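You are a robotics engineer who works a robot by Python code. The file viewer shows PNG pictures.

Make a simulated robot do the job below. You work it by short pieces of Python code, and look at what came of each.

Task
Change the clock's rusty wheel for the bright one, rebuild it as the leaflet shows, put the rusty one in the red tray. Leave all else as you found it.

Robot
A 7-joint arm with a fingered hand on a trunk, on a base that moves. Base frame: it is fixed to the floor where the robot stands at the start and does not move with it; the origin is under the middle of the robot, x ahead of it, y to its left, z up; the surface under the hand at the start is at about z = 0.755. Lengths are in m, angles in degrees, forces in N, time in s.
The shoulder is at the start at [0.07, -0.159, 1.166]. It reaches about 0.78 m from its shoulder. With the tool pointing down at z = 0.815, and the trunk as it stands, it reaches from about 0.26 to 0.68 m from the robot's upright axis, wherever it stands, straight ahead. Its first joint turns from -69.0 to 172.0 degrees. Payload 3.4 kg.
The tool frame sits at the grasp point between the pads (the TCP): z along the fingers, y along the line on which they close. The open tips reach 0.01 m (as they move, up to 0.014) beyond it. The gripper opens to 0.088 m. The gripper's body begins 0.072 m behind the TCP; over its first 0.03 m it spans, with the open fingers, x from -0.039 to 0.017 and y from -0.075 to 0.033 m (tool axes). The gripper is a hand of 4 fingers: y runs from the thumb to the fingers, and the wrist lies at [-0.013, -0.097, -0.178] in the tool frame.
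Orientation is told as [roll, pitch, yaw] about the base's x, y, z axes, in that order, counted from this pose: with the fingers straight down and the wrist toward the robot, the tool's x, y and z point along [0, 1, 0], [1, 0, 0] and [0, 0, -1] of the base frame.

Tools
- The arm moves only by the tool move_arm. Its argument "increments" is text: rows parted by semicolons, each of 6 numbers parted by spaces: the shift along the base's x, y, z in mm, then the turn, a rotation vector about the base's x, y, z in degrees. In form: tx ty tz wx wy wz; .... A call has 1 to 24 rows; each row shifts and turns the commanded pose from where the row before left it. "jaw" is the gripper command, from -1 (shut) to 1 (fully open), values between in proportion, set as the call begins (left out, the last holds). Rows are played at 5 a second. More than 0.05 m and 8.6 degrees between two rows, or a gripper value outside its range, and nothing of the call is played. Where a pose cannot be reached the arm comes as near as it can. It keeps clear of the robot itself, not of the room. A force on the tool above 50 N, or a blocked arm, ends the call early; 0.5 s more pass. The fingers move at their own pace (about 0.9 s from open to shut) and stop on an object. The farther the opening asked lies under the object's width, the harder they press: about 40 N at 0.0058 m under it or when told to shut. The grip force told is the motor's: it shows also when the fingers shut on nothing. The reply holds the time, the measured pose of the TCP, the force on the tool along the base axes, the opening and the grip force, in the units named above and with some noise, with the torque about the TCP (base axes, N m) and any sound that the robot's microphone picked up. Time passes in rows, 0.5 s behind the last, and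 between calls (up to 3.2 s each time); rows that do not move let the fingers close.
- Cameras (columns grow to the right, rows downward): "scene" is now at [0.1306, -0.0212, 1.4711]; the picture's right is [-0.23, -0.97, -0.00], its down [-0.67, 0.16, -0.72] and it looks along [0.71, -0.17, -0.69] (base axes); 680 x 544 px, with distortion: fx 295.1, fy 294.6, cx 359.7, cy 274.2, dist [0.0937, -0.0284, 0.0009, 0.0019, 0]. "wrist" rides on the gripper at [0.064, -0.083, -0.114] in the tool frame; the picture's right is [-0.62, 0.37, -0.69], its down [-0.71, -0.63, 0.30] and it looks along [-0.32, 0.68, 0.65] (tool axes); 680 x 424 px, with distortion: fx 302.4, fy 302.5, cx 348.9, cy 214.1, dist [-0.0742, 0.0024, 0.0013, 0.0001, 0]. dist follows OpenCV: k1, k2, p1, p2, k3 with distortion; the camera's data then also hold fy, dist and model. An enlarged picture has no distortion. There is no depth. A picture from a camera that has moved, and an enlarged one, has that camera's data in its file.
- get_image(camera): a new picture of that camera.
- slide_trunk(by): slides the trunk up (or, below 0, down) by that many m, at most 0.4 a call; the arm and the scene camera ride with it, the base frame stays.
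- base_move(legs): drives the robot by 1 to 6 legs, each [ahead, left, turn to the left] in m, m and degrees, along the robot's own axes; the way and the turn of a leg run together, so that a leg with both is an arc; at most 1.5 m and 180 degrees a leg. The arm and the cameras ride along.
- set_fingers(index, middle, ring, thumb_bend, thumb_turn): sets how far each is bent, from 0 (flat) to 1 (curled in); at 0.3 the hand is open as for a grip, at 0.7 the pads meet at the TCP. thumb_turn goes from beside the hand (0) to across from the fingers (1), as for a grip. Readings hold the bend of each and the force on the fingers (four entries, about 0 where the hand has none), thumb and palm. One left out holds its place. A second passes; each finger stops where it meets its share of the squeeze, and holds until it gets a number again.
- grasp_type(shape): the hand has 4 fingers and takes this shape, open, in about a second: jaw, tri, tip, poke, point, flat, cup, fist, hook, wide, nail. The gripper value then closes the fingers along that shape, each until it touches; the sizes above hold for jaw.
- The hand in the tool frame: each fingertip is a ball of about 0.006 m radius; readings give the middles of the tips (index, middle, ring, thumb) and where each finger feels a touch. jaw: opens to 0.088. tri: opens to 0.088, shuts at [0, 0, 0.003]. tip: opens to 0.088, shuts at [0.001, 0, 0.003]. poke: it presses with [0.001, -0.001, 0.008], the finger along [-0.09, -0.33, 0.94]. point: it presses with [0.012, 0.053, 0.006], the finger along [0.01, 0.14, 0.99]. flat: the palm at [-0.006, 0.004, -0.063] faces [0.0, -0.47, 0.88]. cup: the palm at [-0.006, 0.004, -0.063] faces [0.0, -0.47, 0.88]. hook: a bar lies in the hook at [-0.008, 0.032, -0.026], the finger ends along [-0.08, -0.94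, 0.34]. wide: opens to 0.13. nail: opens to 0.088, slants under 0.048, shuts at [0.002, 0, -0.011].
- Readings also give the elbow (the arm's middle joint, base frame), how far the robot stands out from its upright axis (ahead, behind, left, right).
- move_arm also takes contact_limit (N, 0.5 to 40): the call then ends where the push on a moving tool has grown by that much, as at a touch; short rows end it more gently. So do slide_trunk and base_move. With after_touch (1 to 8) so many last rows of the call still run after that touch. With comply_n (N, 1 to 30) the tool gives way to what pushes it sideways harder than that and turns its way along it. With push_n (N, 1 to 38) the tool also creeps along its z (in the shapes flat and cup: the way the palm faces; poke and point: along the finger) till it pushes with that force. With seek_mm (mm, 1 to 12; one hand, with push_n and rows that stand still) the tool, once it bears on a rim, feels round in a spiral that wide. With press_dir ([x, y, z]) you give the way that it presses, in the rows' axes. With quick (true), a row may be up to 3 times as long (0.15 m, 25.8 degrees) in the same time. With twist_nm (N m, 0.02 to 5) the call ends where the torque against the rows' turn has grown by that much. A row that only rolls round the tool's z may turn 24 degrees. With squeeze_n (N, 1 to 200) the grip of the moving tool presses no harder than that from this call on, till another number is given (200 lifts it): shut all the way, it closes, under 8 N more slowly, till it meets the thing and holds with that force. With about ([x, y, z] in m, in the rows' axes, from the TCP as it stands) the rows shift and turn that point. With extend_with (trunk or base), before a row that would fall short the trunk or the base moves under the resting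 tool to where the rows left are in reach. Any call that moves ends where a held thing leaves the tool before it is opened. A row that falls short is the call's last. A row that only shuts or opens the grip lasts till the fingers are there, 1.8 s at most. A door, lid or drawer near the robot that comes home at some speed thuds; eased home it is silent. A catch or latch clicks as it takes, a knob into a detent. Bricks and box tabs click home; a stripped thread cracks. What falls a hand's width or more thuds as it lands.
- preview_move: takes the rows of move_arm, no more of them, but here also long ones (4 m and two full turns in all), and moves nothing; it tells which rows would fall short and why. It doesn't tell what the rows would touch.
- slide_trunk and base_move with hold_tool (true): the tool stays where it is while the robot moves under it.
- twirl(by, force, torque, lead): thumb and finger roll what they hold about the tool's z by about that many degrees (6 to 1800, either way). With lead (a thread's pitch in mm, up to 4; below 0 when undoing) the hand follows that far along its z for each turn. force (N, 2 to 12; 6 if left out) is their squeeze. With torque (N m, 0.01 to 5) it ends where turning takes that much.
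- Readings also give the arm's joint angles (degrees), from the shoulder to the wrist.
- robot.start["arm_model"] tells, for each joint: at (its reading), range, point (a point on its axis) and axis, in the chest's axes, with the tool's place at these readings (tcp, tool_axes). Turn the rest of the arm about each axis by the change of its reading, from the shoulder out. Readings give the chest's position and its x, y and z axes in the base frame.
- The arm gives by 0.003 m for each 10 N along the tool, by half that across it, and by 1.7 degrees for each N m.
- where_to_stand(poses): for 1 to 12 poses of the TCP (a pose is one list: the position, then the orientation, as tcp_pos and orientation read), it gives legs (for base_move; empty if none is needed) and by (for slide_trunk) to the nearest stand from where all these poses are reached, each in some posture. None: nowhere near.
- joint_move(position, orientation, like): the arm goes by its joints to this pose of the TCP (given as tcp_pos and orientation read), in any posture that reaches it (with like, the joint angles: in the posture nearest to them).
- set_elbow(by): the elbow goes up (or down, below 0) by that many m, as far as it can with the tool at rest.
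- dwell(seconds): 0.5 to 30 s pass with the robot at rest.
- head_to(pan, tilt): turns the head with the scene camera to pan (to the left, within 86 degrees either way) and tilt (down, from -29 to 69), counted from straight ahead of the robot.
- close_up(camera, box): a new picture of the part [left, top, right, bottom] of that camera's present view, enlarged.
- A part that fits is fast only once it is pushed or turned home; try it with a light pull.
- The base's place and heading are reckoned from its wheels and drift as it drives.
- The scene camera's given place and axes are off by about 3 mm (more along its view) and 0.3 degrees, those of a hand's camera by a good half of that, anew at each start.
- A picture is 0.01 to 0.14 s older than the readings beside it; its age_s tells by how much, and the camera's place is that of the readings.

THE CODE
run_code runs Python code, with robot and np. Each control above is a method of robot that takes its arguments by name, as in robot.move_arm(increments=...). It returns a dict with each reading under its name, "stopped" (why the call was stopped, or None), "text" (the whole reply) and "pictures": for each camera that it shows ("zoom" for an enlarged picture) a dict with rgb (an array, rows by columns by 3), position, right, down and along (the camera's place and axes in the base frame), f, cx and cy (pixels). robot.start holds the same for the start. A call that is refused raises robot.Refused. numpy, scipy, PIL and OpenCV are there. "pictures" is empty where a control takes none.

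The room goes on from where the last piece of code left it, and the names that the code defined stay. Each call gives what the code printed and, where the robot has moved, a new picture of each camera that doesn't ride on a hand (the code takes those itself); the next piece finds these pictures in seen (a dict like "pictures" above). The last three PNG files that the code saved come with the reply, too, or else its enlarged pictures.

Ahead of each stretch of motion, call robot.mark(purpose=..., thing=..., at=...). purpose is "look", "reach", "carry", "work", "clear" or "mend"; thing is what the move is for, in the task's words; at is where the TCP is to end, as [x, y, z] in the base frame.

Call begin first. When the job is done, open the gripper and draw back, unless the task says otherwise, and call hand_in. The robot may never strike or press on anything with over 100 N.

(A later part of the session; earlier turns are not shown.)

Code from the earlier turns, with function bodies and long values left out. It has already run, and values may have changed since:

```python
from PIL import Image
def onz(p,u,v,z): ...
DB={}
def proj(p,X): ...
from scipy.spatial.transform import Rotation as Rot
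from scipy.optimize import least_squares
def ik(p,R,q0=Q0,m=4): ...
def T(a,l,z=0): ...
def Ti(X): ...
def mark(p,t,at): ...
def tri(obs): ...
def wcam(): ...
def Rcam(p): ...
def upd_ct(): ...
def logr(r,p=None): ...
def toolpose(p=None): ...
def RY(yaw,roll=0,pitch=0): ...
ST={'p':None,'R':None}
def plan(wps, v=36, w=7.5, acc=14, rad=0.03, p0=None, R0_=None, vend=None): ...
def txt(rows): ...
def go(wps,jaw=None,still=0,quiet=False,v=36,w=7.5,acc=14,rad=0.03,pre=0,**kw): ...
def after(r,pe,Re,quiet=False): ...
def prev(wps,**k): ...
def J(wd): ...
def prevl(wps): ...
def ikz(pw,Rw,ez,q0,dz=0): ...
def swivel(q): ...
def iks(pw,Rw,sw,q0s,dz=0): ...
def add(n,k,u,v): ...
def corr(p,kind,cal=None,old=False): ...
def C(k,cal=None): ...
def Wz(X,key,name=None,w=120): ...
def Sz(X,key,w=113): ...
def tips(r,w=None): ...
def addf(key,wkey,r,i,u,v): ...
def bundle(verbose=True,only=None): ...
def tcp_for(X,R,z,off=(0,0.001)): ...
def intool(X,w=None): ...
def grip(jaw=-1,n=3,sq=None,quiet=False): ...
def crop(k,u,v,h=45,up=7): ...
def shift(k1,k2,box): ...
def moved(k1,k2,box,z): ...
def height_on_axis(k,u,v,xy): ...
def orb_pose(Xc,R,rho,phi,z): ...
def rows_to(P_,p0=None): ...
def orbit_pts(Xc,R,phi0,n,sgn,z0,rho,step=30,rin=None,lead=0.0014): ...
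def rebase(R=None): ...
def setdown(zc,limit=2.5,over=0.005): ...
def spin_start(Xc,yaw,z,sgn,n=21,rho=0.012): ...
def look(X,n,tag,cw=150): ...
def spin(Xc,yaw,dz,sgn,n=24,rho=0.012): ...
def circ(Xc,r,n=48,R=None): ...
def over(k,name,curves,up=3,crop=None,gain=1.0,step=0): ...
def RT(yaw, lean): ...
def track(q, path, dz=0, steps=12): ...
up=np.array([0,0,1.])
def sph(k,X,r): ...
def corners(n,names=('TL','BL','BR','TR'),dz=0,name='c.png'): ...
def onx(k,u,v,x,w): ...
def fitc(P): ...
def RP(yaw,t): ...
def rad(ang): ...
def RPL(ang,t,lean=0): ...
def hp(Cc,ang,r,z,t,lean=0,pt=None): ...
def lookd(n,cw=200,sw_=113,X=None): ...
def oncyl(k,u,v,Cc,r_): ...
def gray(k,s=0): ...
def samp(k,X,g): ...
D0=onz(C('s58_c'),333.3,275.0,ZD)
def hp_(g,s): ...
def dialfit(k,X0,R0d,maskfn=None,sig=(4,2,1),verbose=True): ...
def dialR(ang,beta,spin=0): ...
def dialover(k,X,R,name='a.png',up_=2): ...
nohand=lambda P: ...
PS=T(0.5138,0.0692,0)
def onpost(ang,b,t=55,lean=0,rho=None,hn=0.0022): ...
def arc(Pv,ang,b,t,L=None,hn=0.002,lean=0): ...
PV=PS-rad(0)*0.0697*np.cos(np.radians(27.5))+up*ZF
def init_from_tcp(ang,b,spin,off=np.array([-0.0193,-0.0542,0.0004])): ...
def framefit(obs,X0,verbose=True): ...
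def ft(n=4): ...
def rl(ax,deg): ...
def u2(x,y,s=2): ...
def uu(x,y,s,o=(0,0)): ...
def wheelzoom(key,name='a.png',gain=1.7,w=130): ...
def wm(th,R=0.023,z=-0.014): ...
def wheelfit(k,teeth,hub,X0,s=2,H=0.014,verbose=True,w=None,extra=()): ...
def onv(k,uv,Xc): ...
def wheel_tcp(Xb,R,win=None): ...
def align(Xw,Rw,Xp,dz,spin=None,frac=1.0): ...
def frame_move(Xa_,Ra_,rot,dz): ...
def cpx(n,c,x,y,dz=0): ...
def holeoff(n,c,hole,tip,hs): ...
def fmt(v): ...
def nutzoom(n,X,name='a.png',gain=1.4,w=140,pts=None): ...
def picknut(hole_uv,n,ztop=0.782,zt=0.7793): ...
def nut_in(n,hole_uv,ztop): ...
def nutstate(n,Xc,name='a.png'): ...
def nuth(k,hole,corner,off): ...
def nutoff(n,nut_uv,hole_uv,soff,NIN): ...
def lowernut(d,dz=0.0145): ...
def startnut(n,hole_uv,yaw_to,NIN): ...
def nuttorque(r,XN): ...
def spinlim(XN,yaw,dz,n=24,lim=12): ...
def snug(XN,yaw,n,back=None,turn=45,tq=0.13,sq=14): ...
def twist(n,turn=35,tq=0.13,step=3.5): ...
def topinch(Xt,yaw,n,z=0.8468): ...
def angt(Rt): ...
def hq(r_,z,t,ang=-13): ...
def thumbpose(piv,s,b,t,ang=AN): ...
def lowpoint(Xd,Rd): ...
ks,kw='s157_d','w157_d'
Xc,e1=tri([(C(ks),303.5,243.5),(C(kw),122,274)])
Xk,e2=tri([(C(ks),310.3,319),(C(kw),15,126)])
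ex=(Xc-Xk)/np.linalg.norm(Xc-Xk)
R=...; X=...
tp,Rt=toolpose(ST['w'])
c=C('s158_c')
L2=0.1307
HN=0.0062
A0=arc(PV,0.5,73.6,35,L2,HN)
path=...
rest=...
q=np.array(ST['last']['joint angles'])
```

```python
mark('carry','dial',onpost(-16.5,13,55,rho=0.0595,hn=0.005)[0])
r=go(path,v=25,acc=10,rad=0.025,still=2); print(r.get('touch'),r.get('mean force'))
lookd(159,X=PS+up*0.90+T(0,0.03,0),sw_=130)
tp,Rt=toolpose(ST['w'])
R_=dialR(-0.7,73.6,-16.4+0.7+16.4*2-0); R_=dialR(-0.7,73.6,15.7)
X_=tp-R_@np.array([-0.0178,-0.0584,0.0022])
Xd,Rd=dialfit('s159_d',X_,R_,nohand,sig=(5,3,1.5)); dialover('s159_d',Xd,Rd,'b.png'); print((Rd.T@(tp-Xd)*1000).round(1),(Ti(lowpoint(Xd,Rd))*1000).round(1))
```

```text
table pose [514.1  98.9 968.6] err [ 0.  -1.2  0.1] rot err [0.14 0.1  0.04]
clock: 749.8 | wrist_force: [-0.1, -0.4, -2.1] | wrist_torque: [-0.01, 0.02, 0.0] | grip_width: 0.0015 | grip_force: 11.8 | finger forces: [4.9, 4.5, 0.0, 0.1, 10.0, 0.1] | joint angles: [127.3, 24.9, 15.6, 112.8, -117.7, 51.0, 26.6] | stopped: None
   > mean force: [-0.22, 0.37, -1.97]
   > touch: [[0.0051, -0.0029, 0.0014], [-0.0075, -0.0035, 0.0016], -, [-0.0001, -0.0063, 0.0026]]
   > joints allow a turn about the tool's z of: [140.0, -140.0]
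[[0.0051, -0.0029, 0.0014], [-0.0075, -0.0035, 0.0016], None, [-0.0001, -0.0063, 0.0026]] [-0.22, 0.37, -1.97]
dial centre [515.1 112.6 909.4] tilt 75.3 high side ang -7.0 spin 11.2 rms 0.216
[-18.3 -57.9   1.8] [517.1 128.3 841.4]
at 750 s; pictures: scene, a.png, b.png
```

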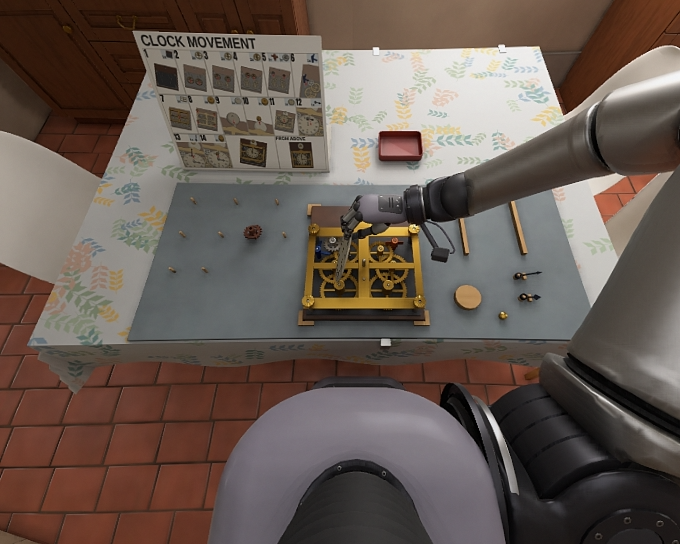

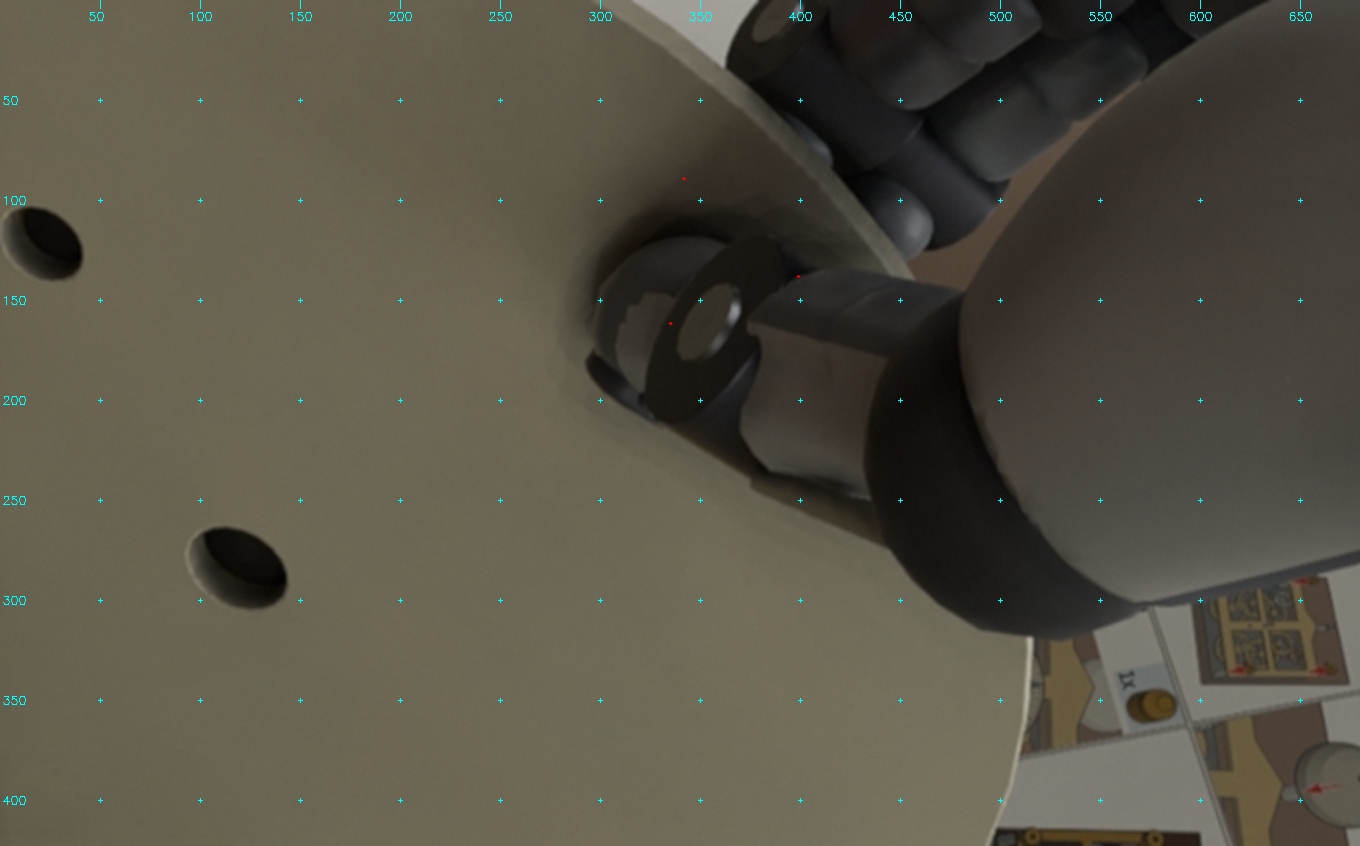

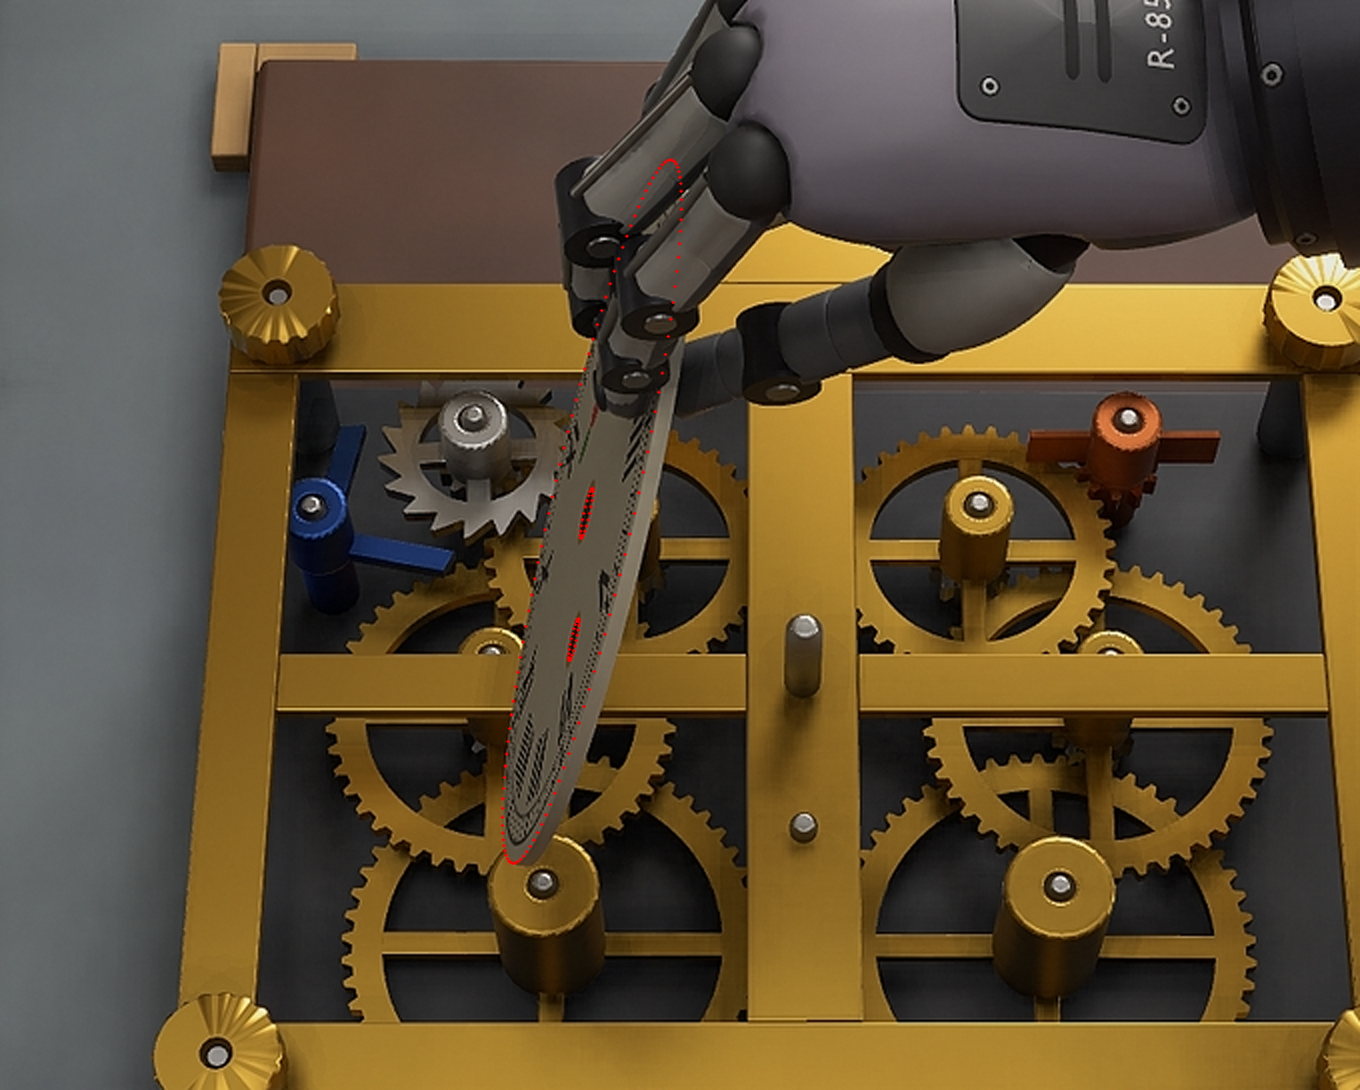

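```python
PV2=T(0.5135,0.1315,0.8353)
wp=[arc(PV2,0.5,75.3,35,0.1307,HN),arc(PV2,0.5,66,39,0.1305,HN),arc(PV2,0.5,56,43.5,0.130,HN),arc(PV2,0.5,45,48.5,0.1295,HN),arc(PV2,0.5,33,53.5,0.129,HN)]
for w_ in wp: print((Ti(w_[0])*1000).round(1))
r=go(wp,v=6,acc=3,rad=0.004,contact_limit=6); print(r.get('touch'))
lookd(160,X=PS+up*0.87+T(0,0.01,0),sw_=113)
tp,Rt=toolpose(ST['w'])
R_=dialR(-2,33,14); X_=tp-R_@np.array([-0.0185,-0.057,0.002])
Xd,Rd=dialfit('s160_d',X_,R_,nohand,sig=(6,3,1.5)); dialover('s160_d',Xd,Rd,'b.png'); print((Rd.T@(tp-Xd)*1000).round(1),(Ti(lowpoint(Xd,Rd))*1000).round(1))
```

```text
[513.7 104.3 963.3]
[513.9  84.1 957. ]
[514.1  63.9 946.5]
[514.3  44.3 931.3]
[514.4  26.7 910.8]
table pose [514.2  25.8 911.1] err [-0.3 -0.9  0.4] rot err [0.25 0.06 0.23]
clock: 754.5 | wrist_force: [0.5, -0.6, -1.4] | wrist_torque: [0.05, -0.01, 0.01] | grip_width: 0.0004 | grip_force: 11.8 | finger forces: [4.2, 4.9, 0.0, 0.1, 9.9, 0.0] | joint angles: [105.2, 35.2, 14.4, 95.0, -125.7, 76.2, 19.7] | stopped: None
   > touch: [[0.0059, -0.0026, 0.0033], [-0.0063, -0.0043, 0.0013], -, [-0.0006, -0.0053, 0.0025]]
   > joints allow a turn about the tool's z of: [330.0, -230.0]
[[0.0059, -0.0026, 0.0033], [-0.0063, -0.0043, 0.0013], None, [-0.0006, -0.0053, 0.0025]]
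dial centre [516.3  72.6 875.2] tilt 33.4 high side ang -4.9 spin 15.3 rms 0.054
[-18.5 -55.9   4.2] [521.2 129.5 835.2]
at 754 s; pictures: scene, a.png, b.png
```

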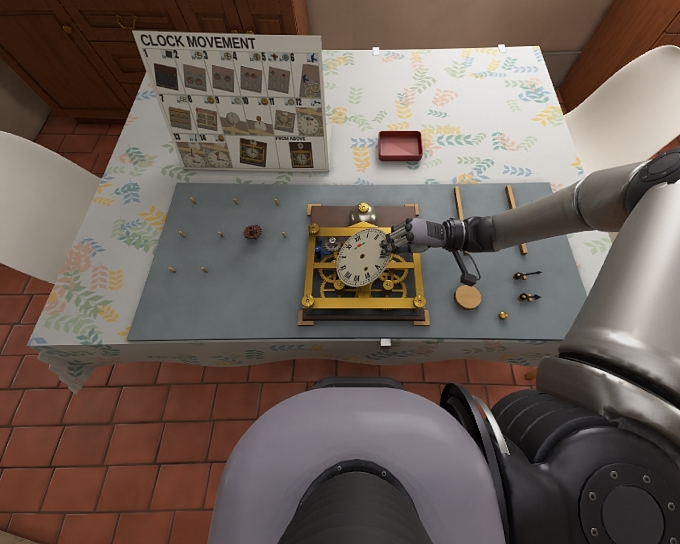

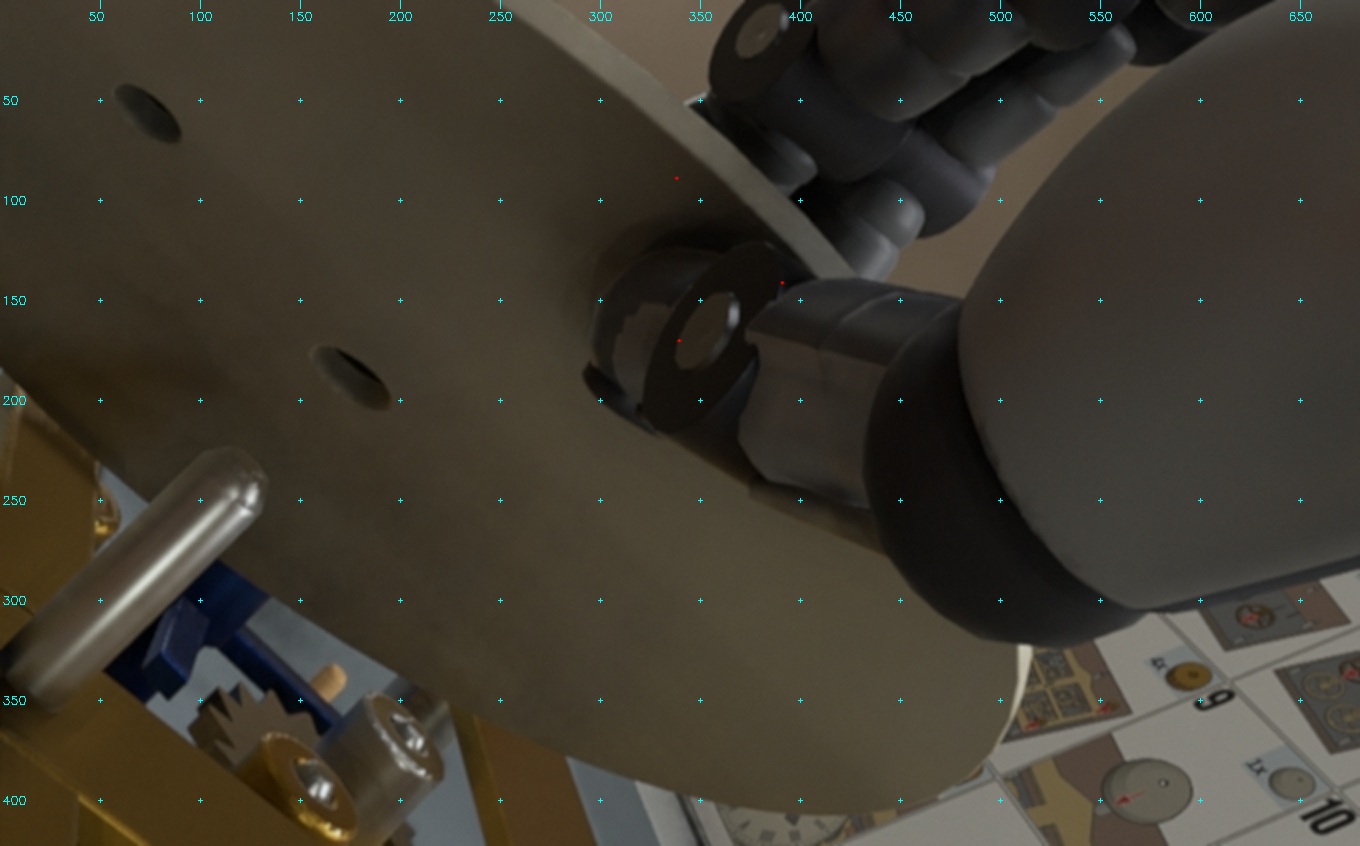

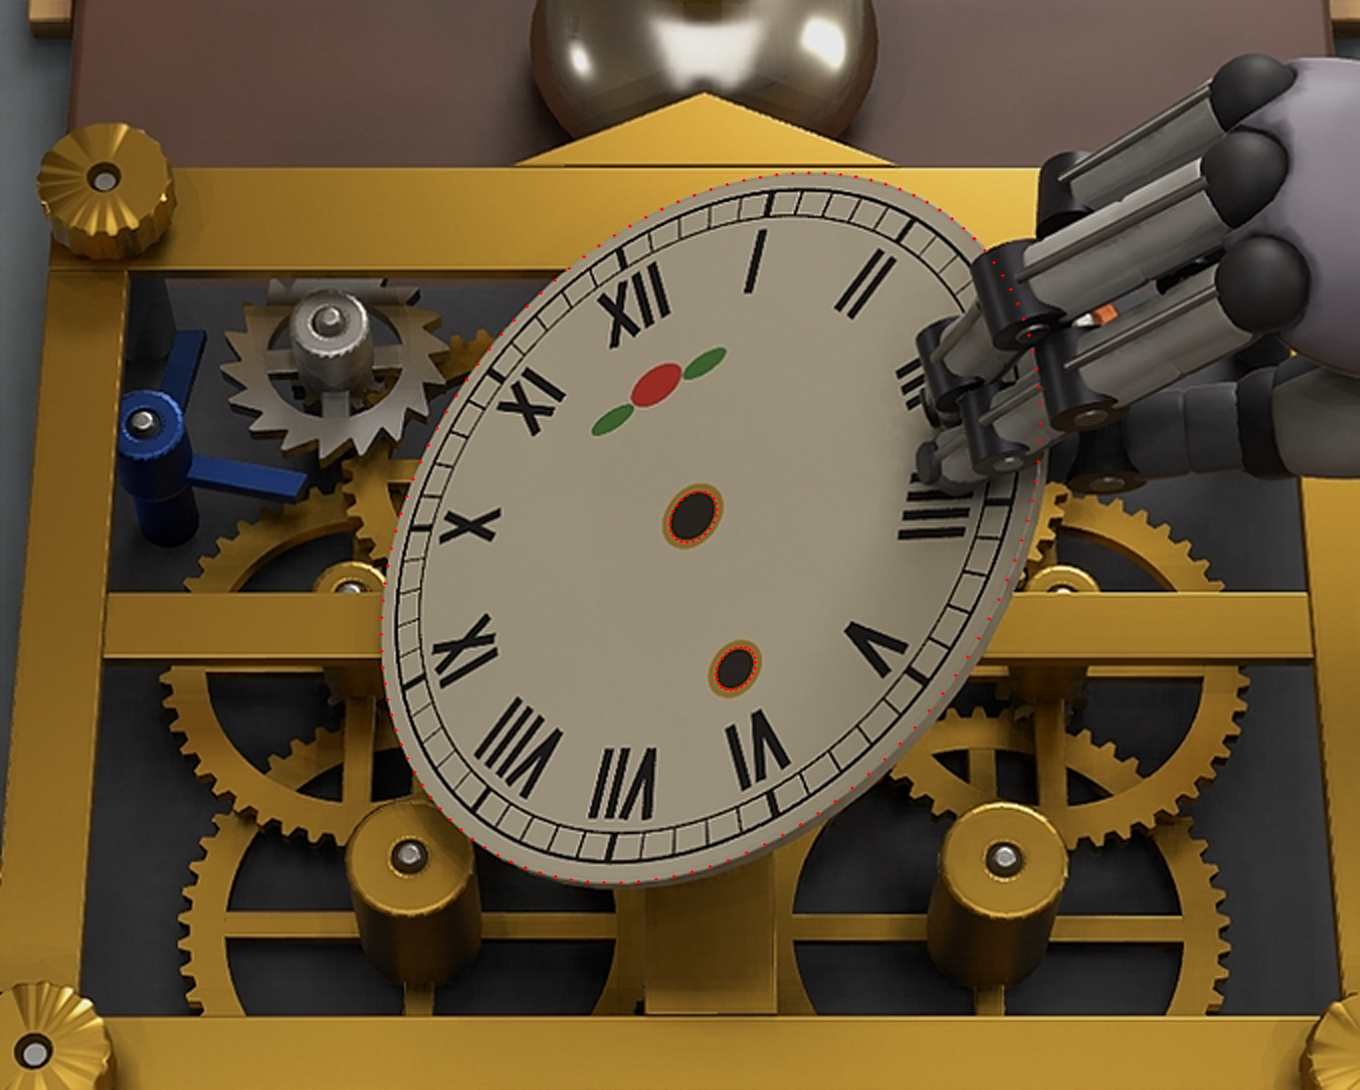

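```python
def dial_true(Xd,Rd,ks,kw,uv,th=0.004):
    o=np.array(C(ks)['position']); d=(Xd-o)/np.linalg.norm(Xd-o)
    f=lambda s: proj(C(kw),(Xd+d*s[0]/1000-Rd[:,2]*th)[None])[0]-np.array(uv)
    s=least_squares(f,[0.]); return Xd+d*s.x[0]/1000,s.x[0],s.fun
Xt,s_,res=dial_true(Xd,Rd,'s160_d','w160_d',(175,189)); print((Ti(Xt)*1000).round(1),s_,res,'under',(Ti(Xt-Rd[:,2]*0.004)*1000).round(1))
print('key hole proj',proj(C('w160_d'),(Xt+Rd@np.array([-0.0343,0,-0.004]))[None]))
Wz(PS+up*0.866,'w160_p',w=90)
tipX,e=tri([(C('s158_c'),657/2,497/2),(C('w160_d'),119.5,235)]); print((Ti(tipX)*1000).round(1),e)
P0=tipX.copy()
over('w160_p','a.png',[circ(Xt-Rd[:,2]*0.004,0.005,36,Rd),circ(P0*[1,1,0]+up*0.863,0.002,18),circ(P0*[1,1,0]+up*0.860,0.004,24),circ(P0*[1,1,0]+up*0.850,0.004,24)],up=2,gain=1.6)
over('w160_d','b.png',[circ(Xt-Rd[:,2]*0.004,0.005,36,Rd),circ(Xt-Rd[:,2]*0.004,0.0694,120,Rd),circ(Xt+Rd@np.array([-0.0343,0,-0.004]),0.004,24,Rd),circ(P0*[1,1,0]+up*0.8353,0.004,24)],up=2,gain=1.6)
```

```text
[515.4  72.7 877. ] -2.0139375281925767 [-1.87680434 -0.66989323] under [515.2  70.5 873.7]
key hole proj [[73.13695523 58.16079813]]
[514.5  69.5 861.3] [np.float64(0.49), np.float64(0.49)]
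at 754 s; pictures: a.png, b.png
```

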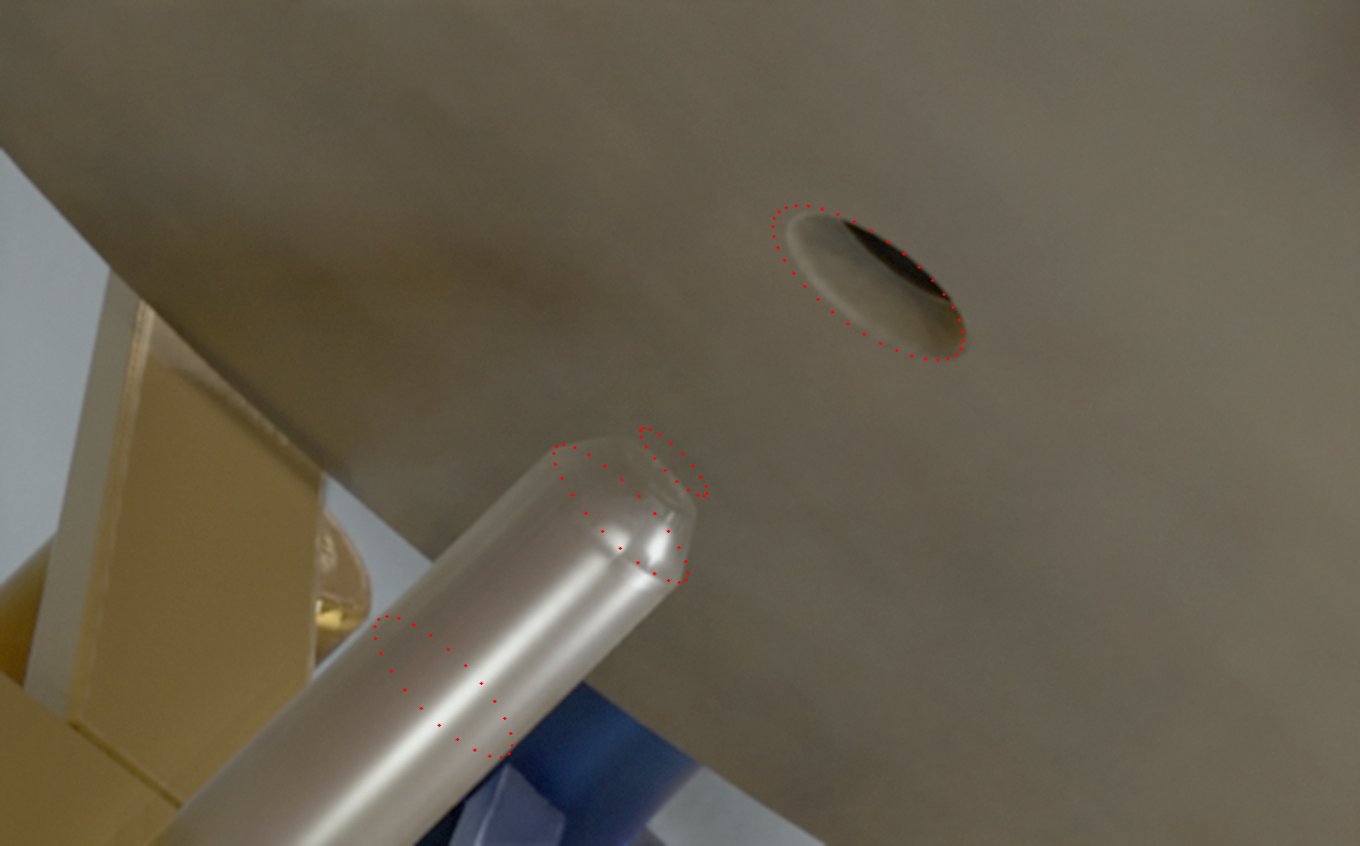

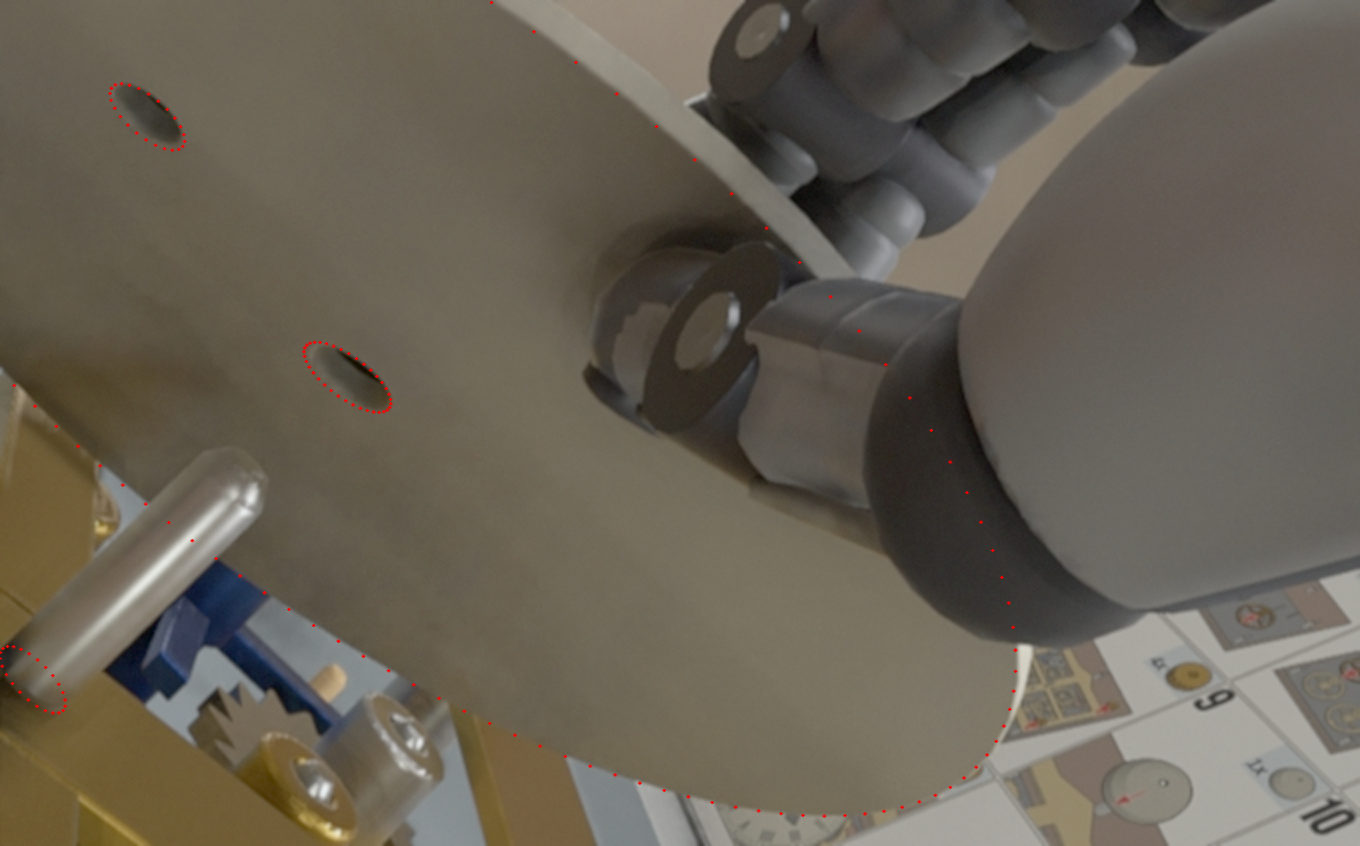

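```python
PS2=T(0.5145,0.0695,0)
tp,Rt=toolpose(ST['w']); OFF=Rd.T@(tp-Xt); print(OFF*1000); ERR=ST['p']-tp
def dpose(b,hs,spin,t,off=None,dang=-14.8):
    off=OFF if off is None else off
    R=dialR(hs,b,spin); mid=PS2+up*(0.8353+0.0697*np.sin(np.radians(b))+0.002*np.cos(np.radians(b)))
    X=mid+R[:,2]*0.002
    return X+R@off+ERR,RPL(dang+spin,t)
print((Ti(dpose(33.4,-4.9,15.3,53.5)[0]-ST['p'])*1000).round(1))
wp=[dpose(28,-4.9,15.3,55),dpose(23,-4.9,15.3,55),dpose(18,-4.9,15.3,55)]
wp[0]=(wp[0][0]+T(0,-0.0005,0),wp[0][1])
for w_ in wp: print((Ti(w_[0])*1000).round(1))
r=go(wp,v=3,acc=2,rad=0.003,contact_limit=3.5); print(r.get('touch'))
def dlook(n,b,hs,sp,uv=None):
    global Xd,Rd,Xt
    lookd(n,X=PS+up*0.87+T(0,0.01,0),sw_=113); tp,Rt=toolpose(ST['w'])
    R_=dialR(hs,b,sp); X_=tp-R_@(OFF+np.array([0,0,0.002]))
    Xd,Rd=dialfit('s%d_d'%n,X_,R_,nohand,sig=(6,3,1.5)); dialover('s%d_d'%n,Xd,Rd,'b.png')
    o=np.array(C('s%d_d'%n)['position']); Xt=Xd-(Xd-o)/np.linalg.norm(Xd-o)*0.002
    print('face',(Ti(Xt)*1000).round(1),'mid',(Ti(Xt-Rd[:,2]*0.002)*1000).round(1),'off',(Rd.T@(tp-Xt)*1000).round(1),'low',(Ti(lowpoint(Xt,Rd)-Rd[:,2]*0.002)*1000).round(1))
dlook(161,18,-4.9,15.3)
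```

```text
[-17.29913577 -55.2436502    2.70924223]
[-0.7 -2.1 -0. ]
[513.4  21.  900.7]
[513.2  18.9 890.9]
[513.   16.8 880.7]
table pose [513.7  17.  882.6] err [0.7 0.2 1.9] rot err [0.32 0.11 0.17]
clock: 757.2 | wrist_force: [0.0, 3.2, -0.8] | wrist_torque: [0.11, -0.04, -0.01] | grip_width: 0.0003 | grip_force: 12.2 | finger forces: [3.7, 7.6, 0.0, 0.0, 10.6, 0.0] | joint angles: [97.7, 34.5, 15.5, 88.4, -125.8, 80.5, 18.1] | stopped: None
   > touch: [[0.0059, -0.0027, 0.0037], [-0.003, -0.0032, 0.0072], -, [-0.0005, -0.0077, 0.0003]]
   > joints allow a turn about the tool's z of: [330.0, -220.0]
[[0.0059, -0.0027, 0.0037], [-0.003, -0.0032, 0.0072], None, [-0.0005, -0.0077, 0.0003]]
dial centre [514.2  69.6 859.2] tilt 18.3 high side ang -7.0 spin 16.0 rms 0.043
face [513.3  69.7 861. ] mid [513.3  69.1 859.1] off [-15.8 -54.6   4.1] low [521.2 134.1 835.3]
at 757 s; pictures: scene, a.png, b.png
```

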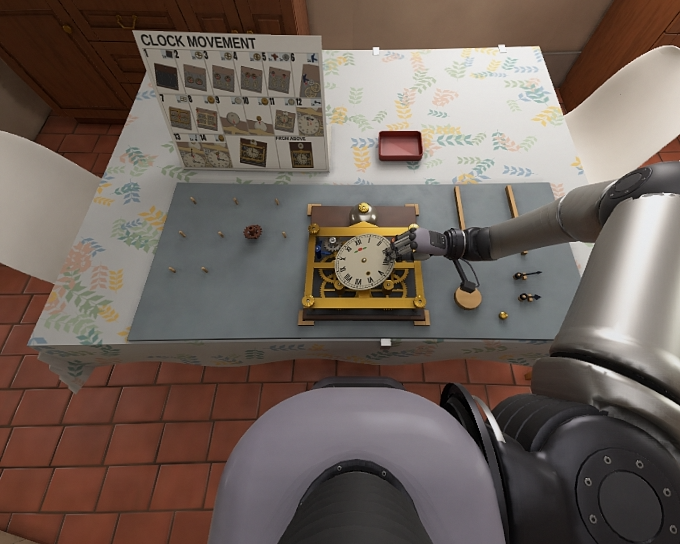

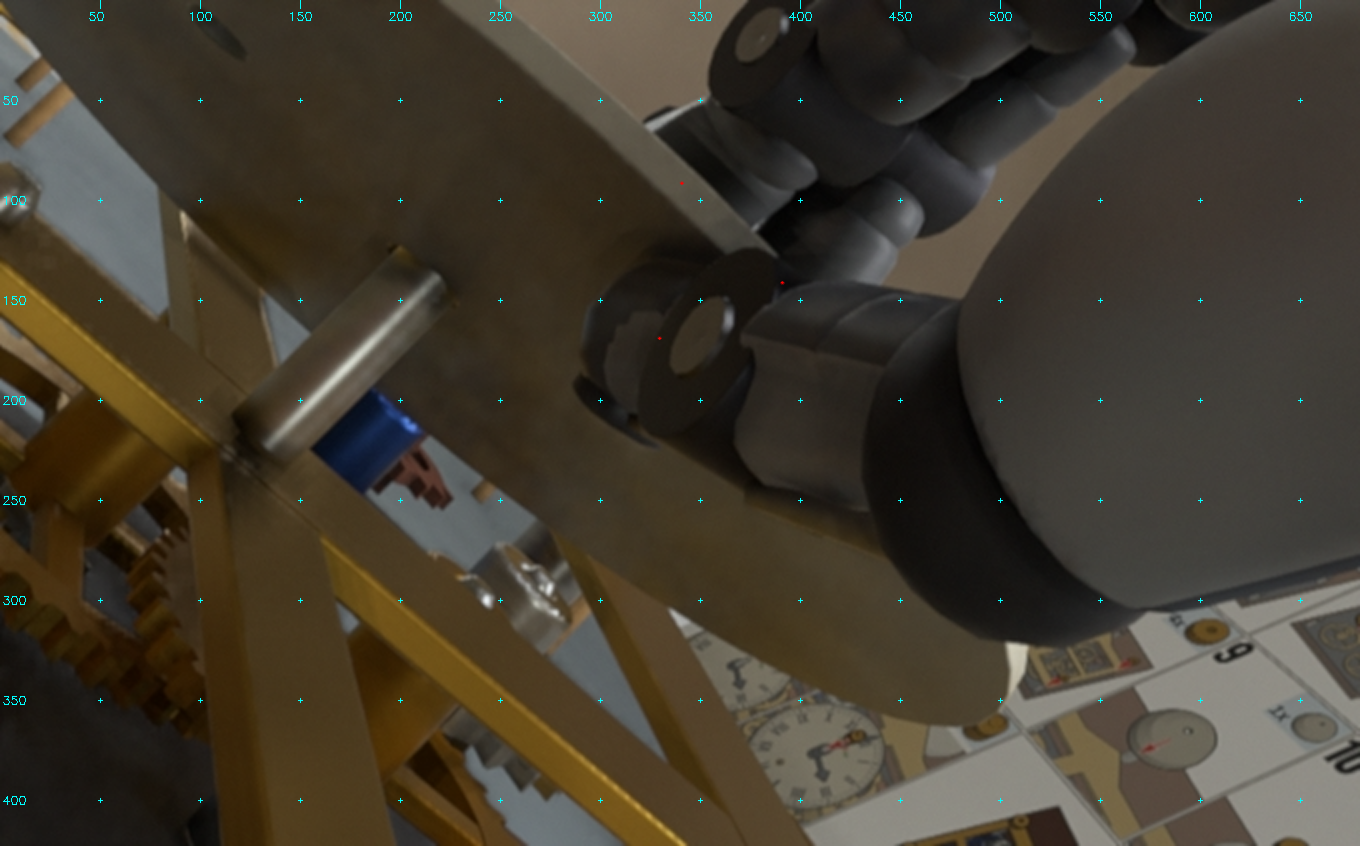

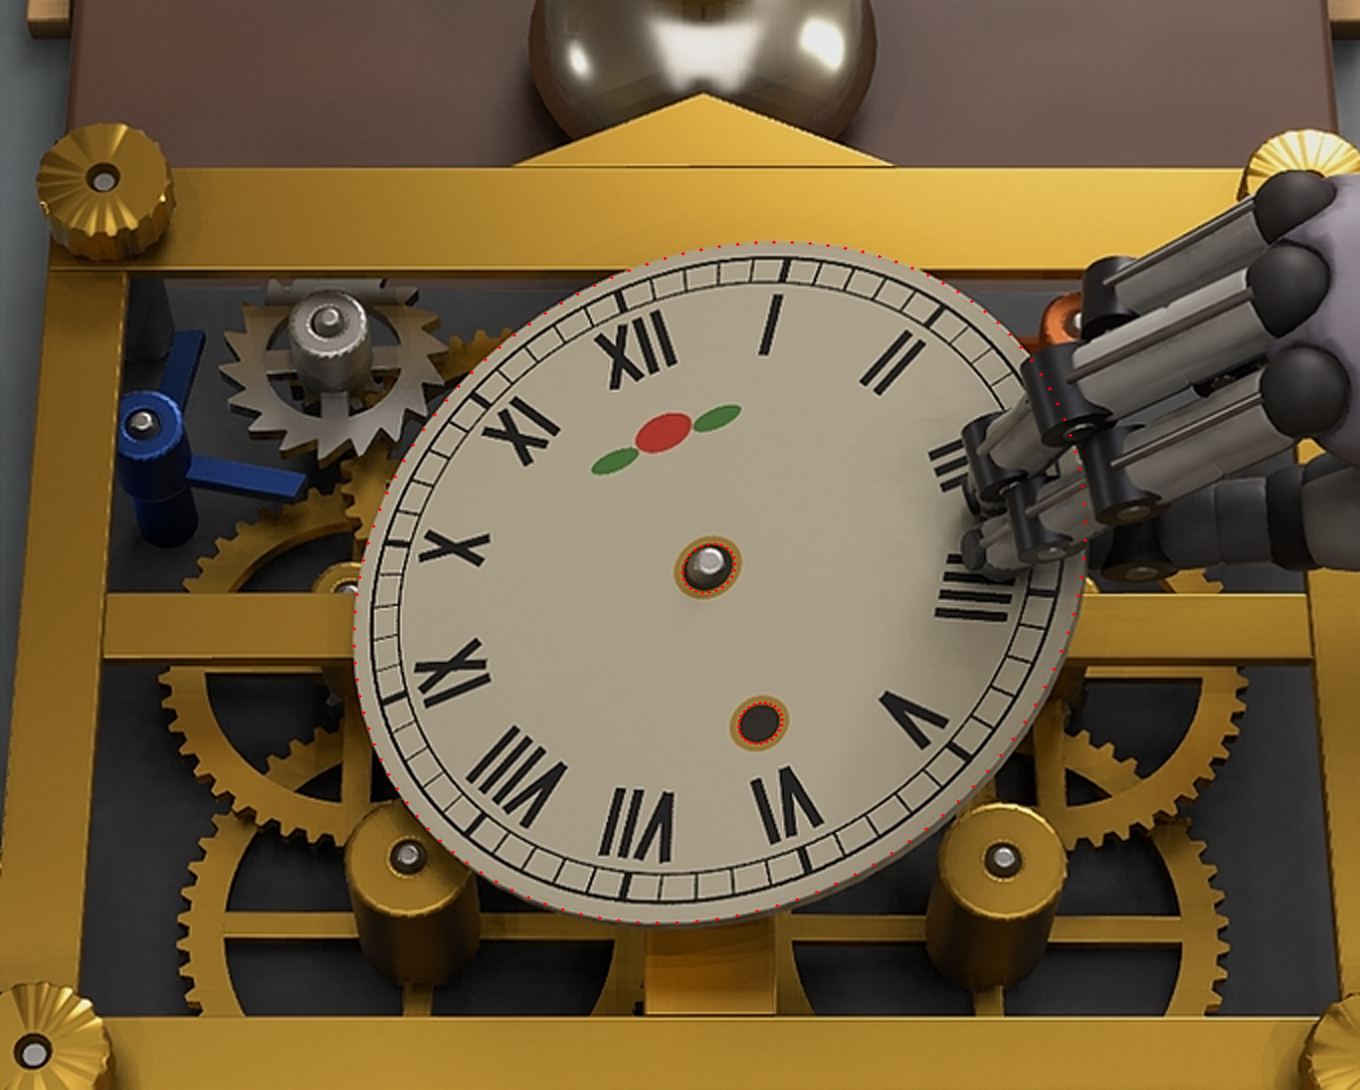

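```python
tp,Rt=toolpose(ST['w']); OFF=Rd.T@(tp-Xt); OFF[1]+=0.0003; OFF[2]=0.003
ERR=T(-0.0003,0.0004,-0.0005)
print((Ti(dpose(18.3,-7,16,55,dang=-15.5)[0]-ST['p'])*1000).round(1))
wp=[dpose(17,-10,13,55,dang=-15.5),dpose(15.5,-15,7,55,dang=-15.5),dpose(14,-19,2,55,dang=-15.5),dpose(13,-21,0,55,dang=-15.5)]
for w_ in wp: print((Ti(w_[0])*1000).round(1))
r=go(wp,v=4,w=2.5,acc=2,rad=0.003,contact_limit=6,still=2); print(r.get('touch'),r.get('mean force'))
dlook(162,13,-21,0)
```

```text
[1.5 1.  0.2]
[511.7  17.3 878.3]
[506.   17.4 875.2]
[501.3  17.8 872.1]
[499.3  18.  870. ]
table pose [498.6  18.  870.5] err [-0.8 -0.   0.5] rot err [0.02 0.04 0.17]
clock: 759.5 | wrist_force: [0.5, 0.2, 1.2] | wrist_torque: [0.12, -0.03, 0.0] | grip_width: 0.0001 | grip_force: 11.7 | finger forces: [4.5, 8.3, 0.0, 0.0, 12.4, 0.0] | joint angles: [97.5, 44.0, 16.8, 102.5, -116.0, 69.3, 3.9] | stopped: None
   > mean force: [0.38, 0.48, -0.05]
   > touch: [[0.0061, -0.0025, 0.0045], [-0.0027, -0.0032, 0.0074], -, [0.0014, -0.0088, -0.0011]]
   > joints allow a turn about the tool's z of: [170.0, -220.0]
[[0.0061, -0.0025, 0.0045], [-0.0027, -0.0032, 0.0074], None, [0.0014, -0.0088, -0.0011]] [0.38, 0.48, -0.05]
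dial centre [514.4  69.5 852.4] tilt 15.4 high side ang -43.0 spin 0.7 rms 0.032
face [513.6  69.5 854.2] mid [513.2  69.2 852.3] off [-17.4 -53.3   3. ] low [558.7 117.9 831.9]
at 760 s; pictures: scene, a.png, b.png
```

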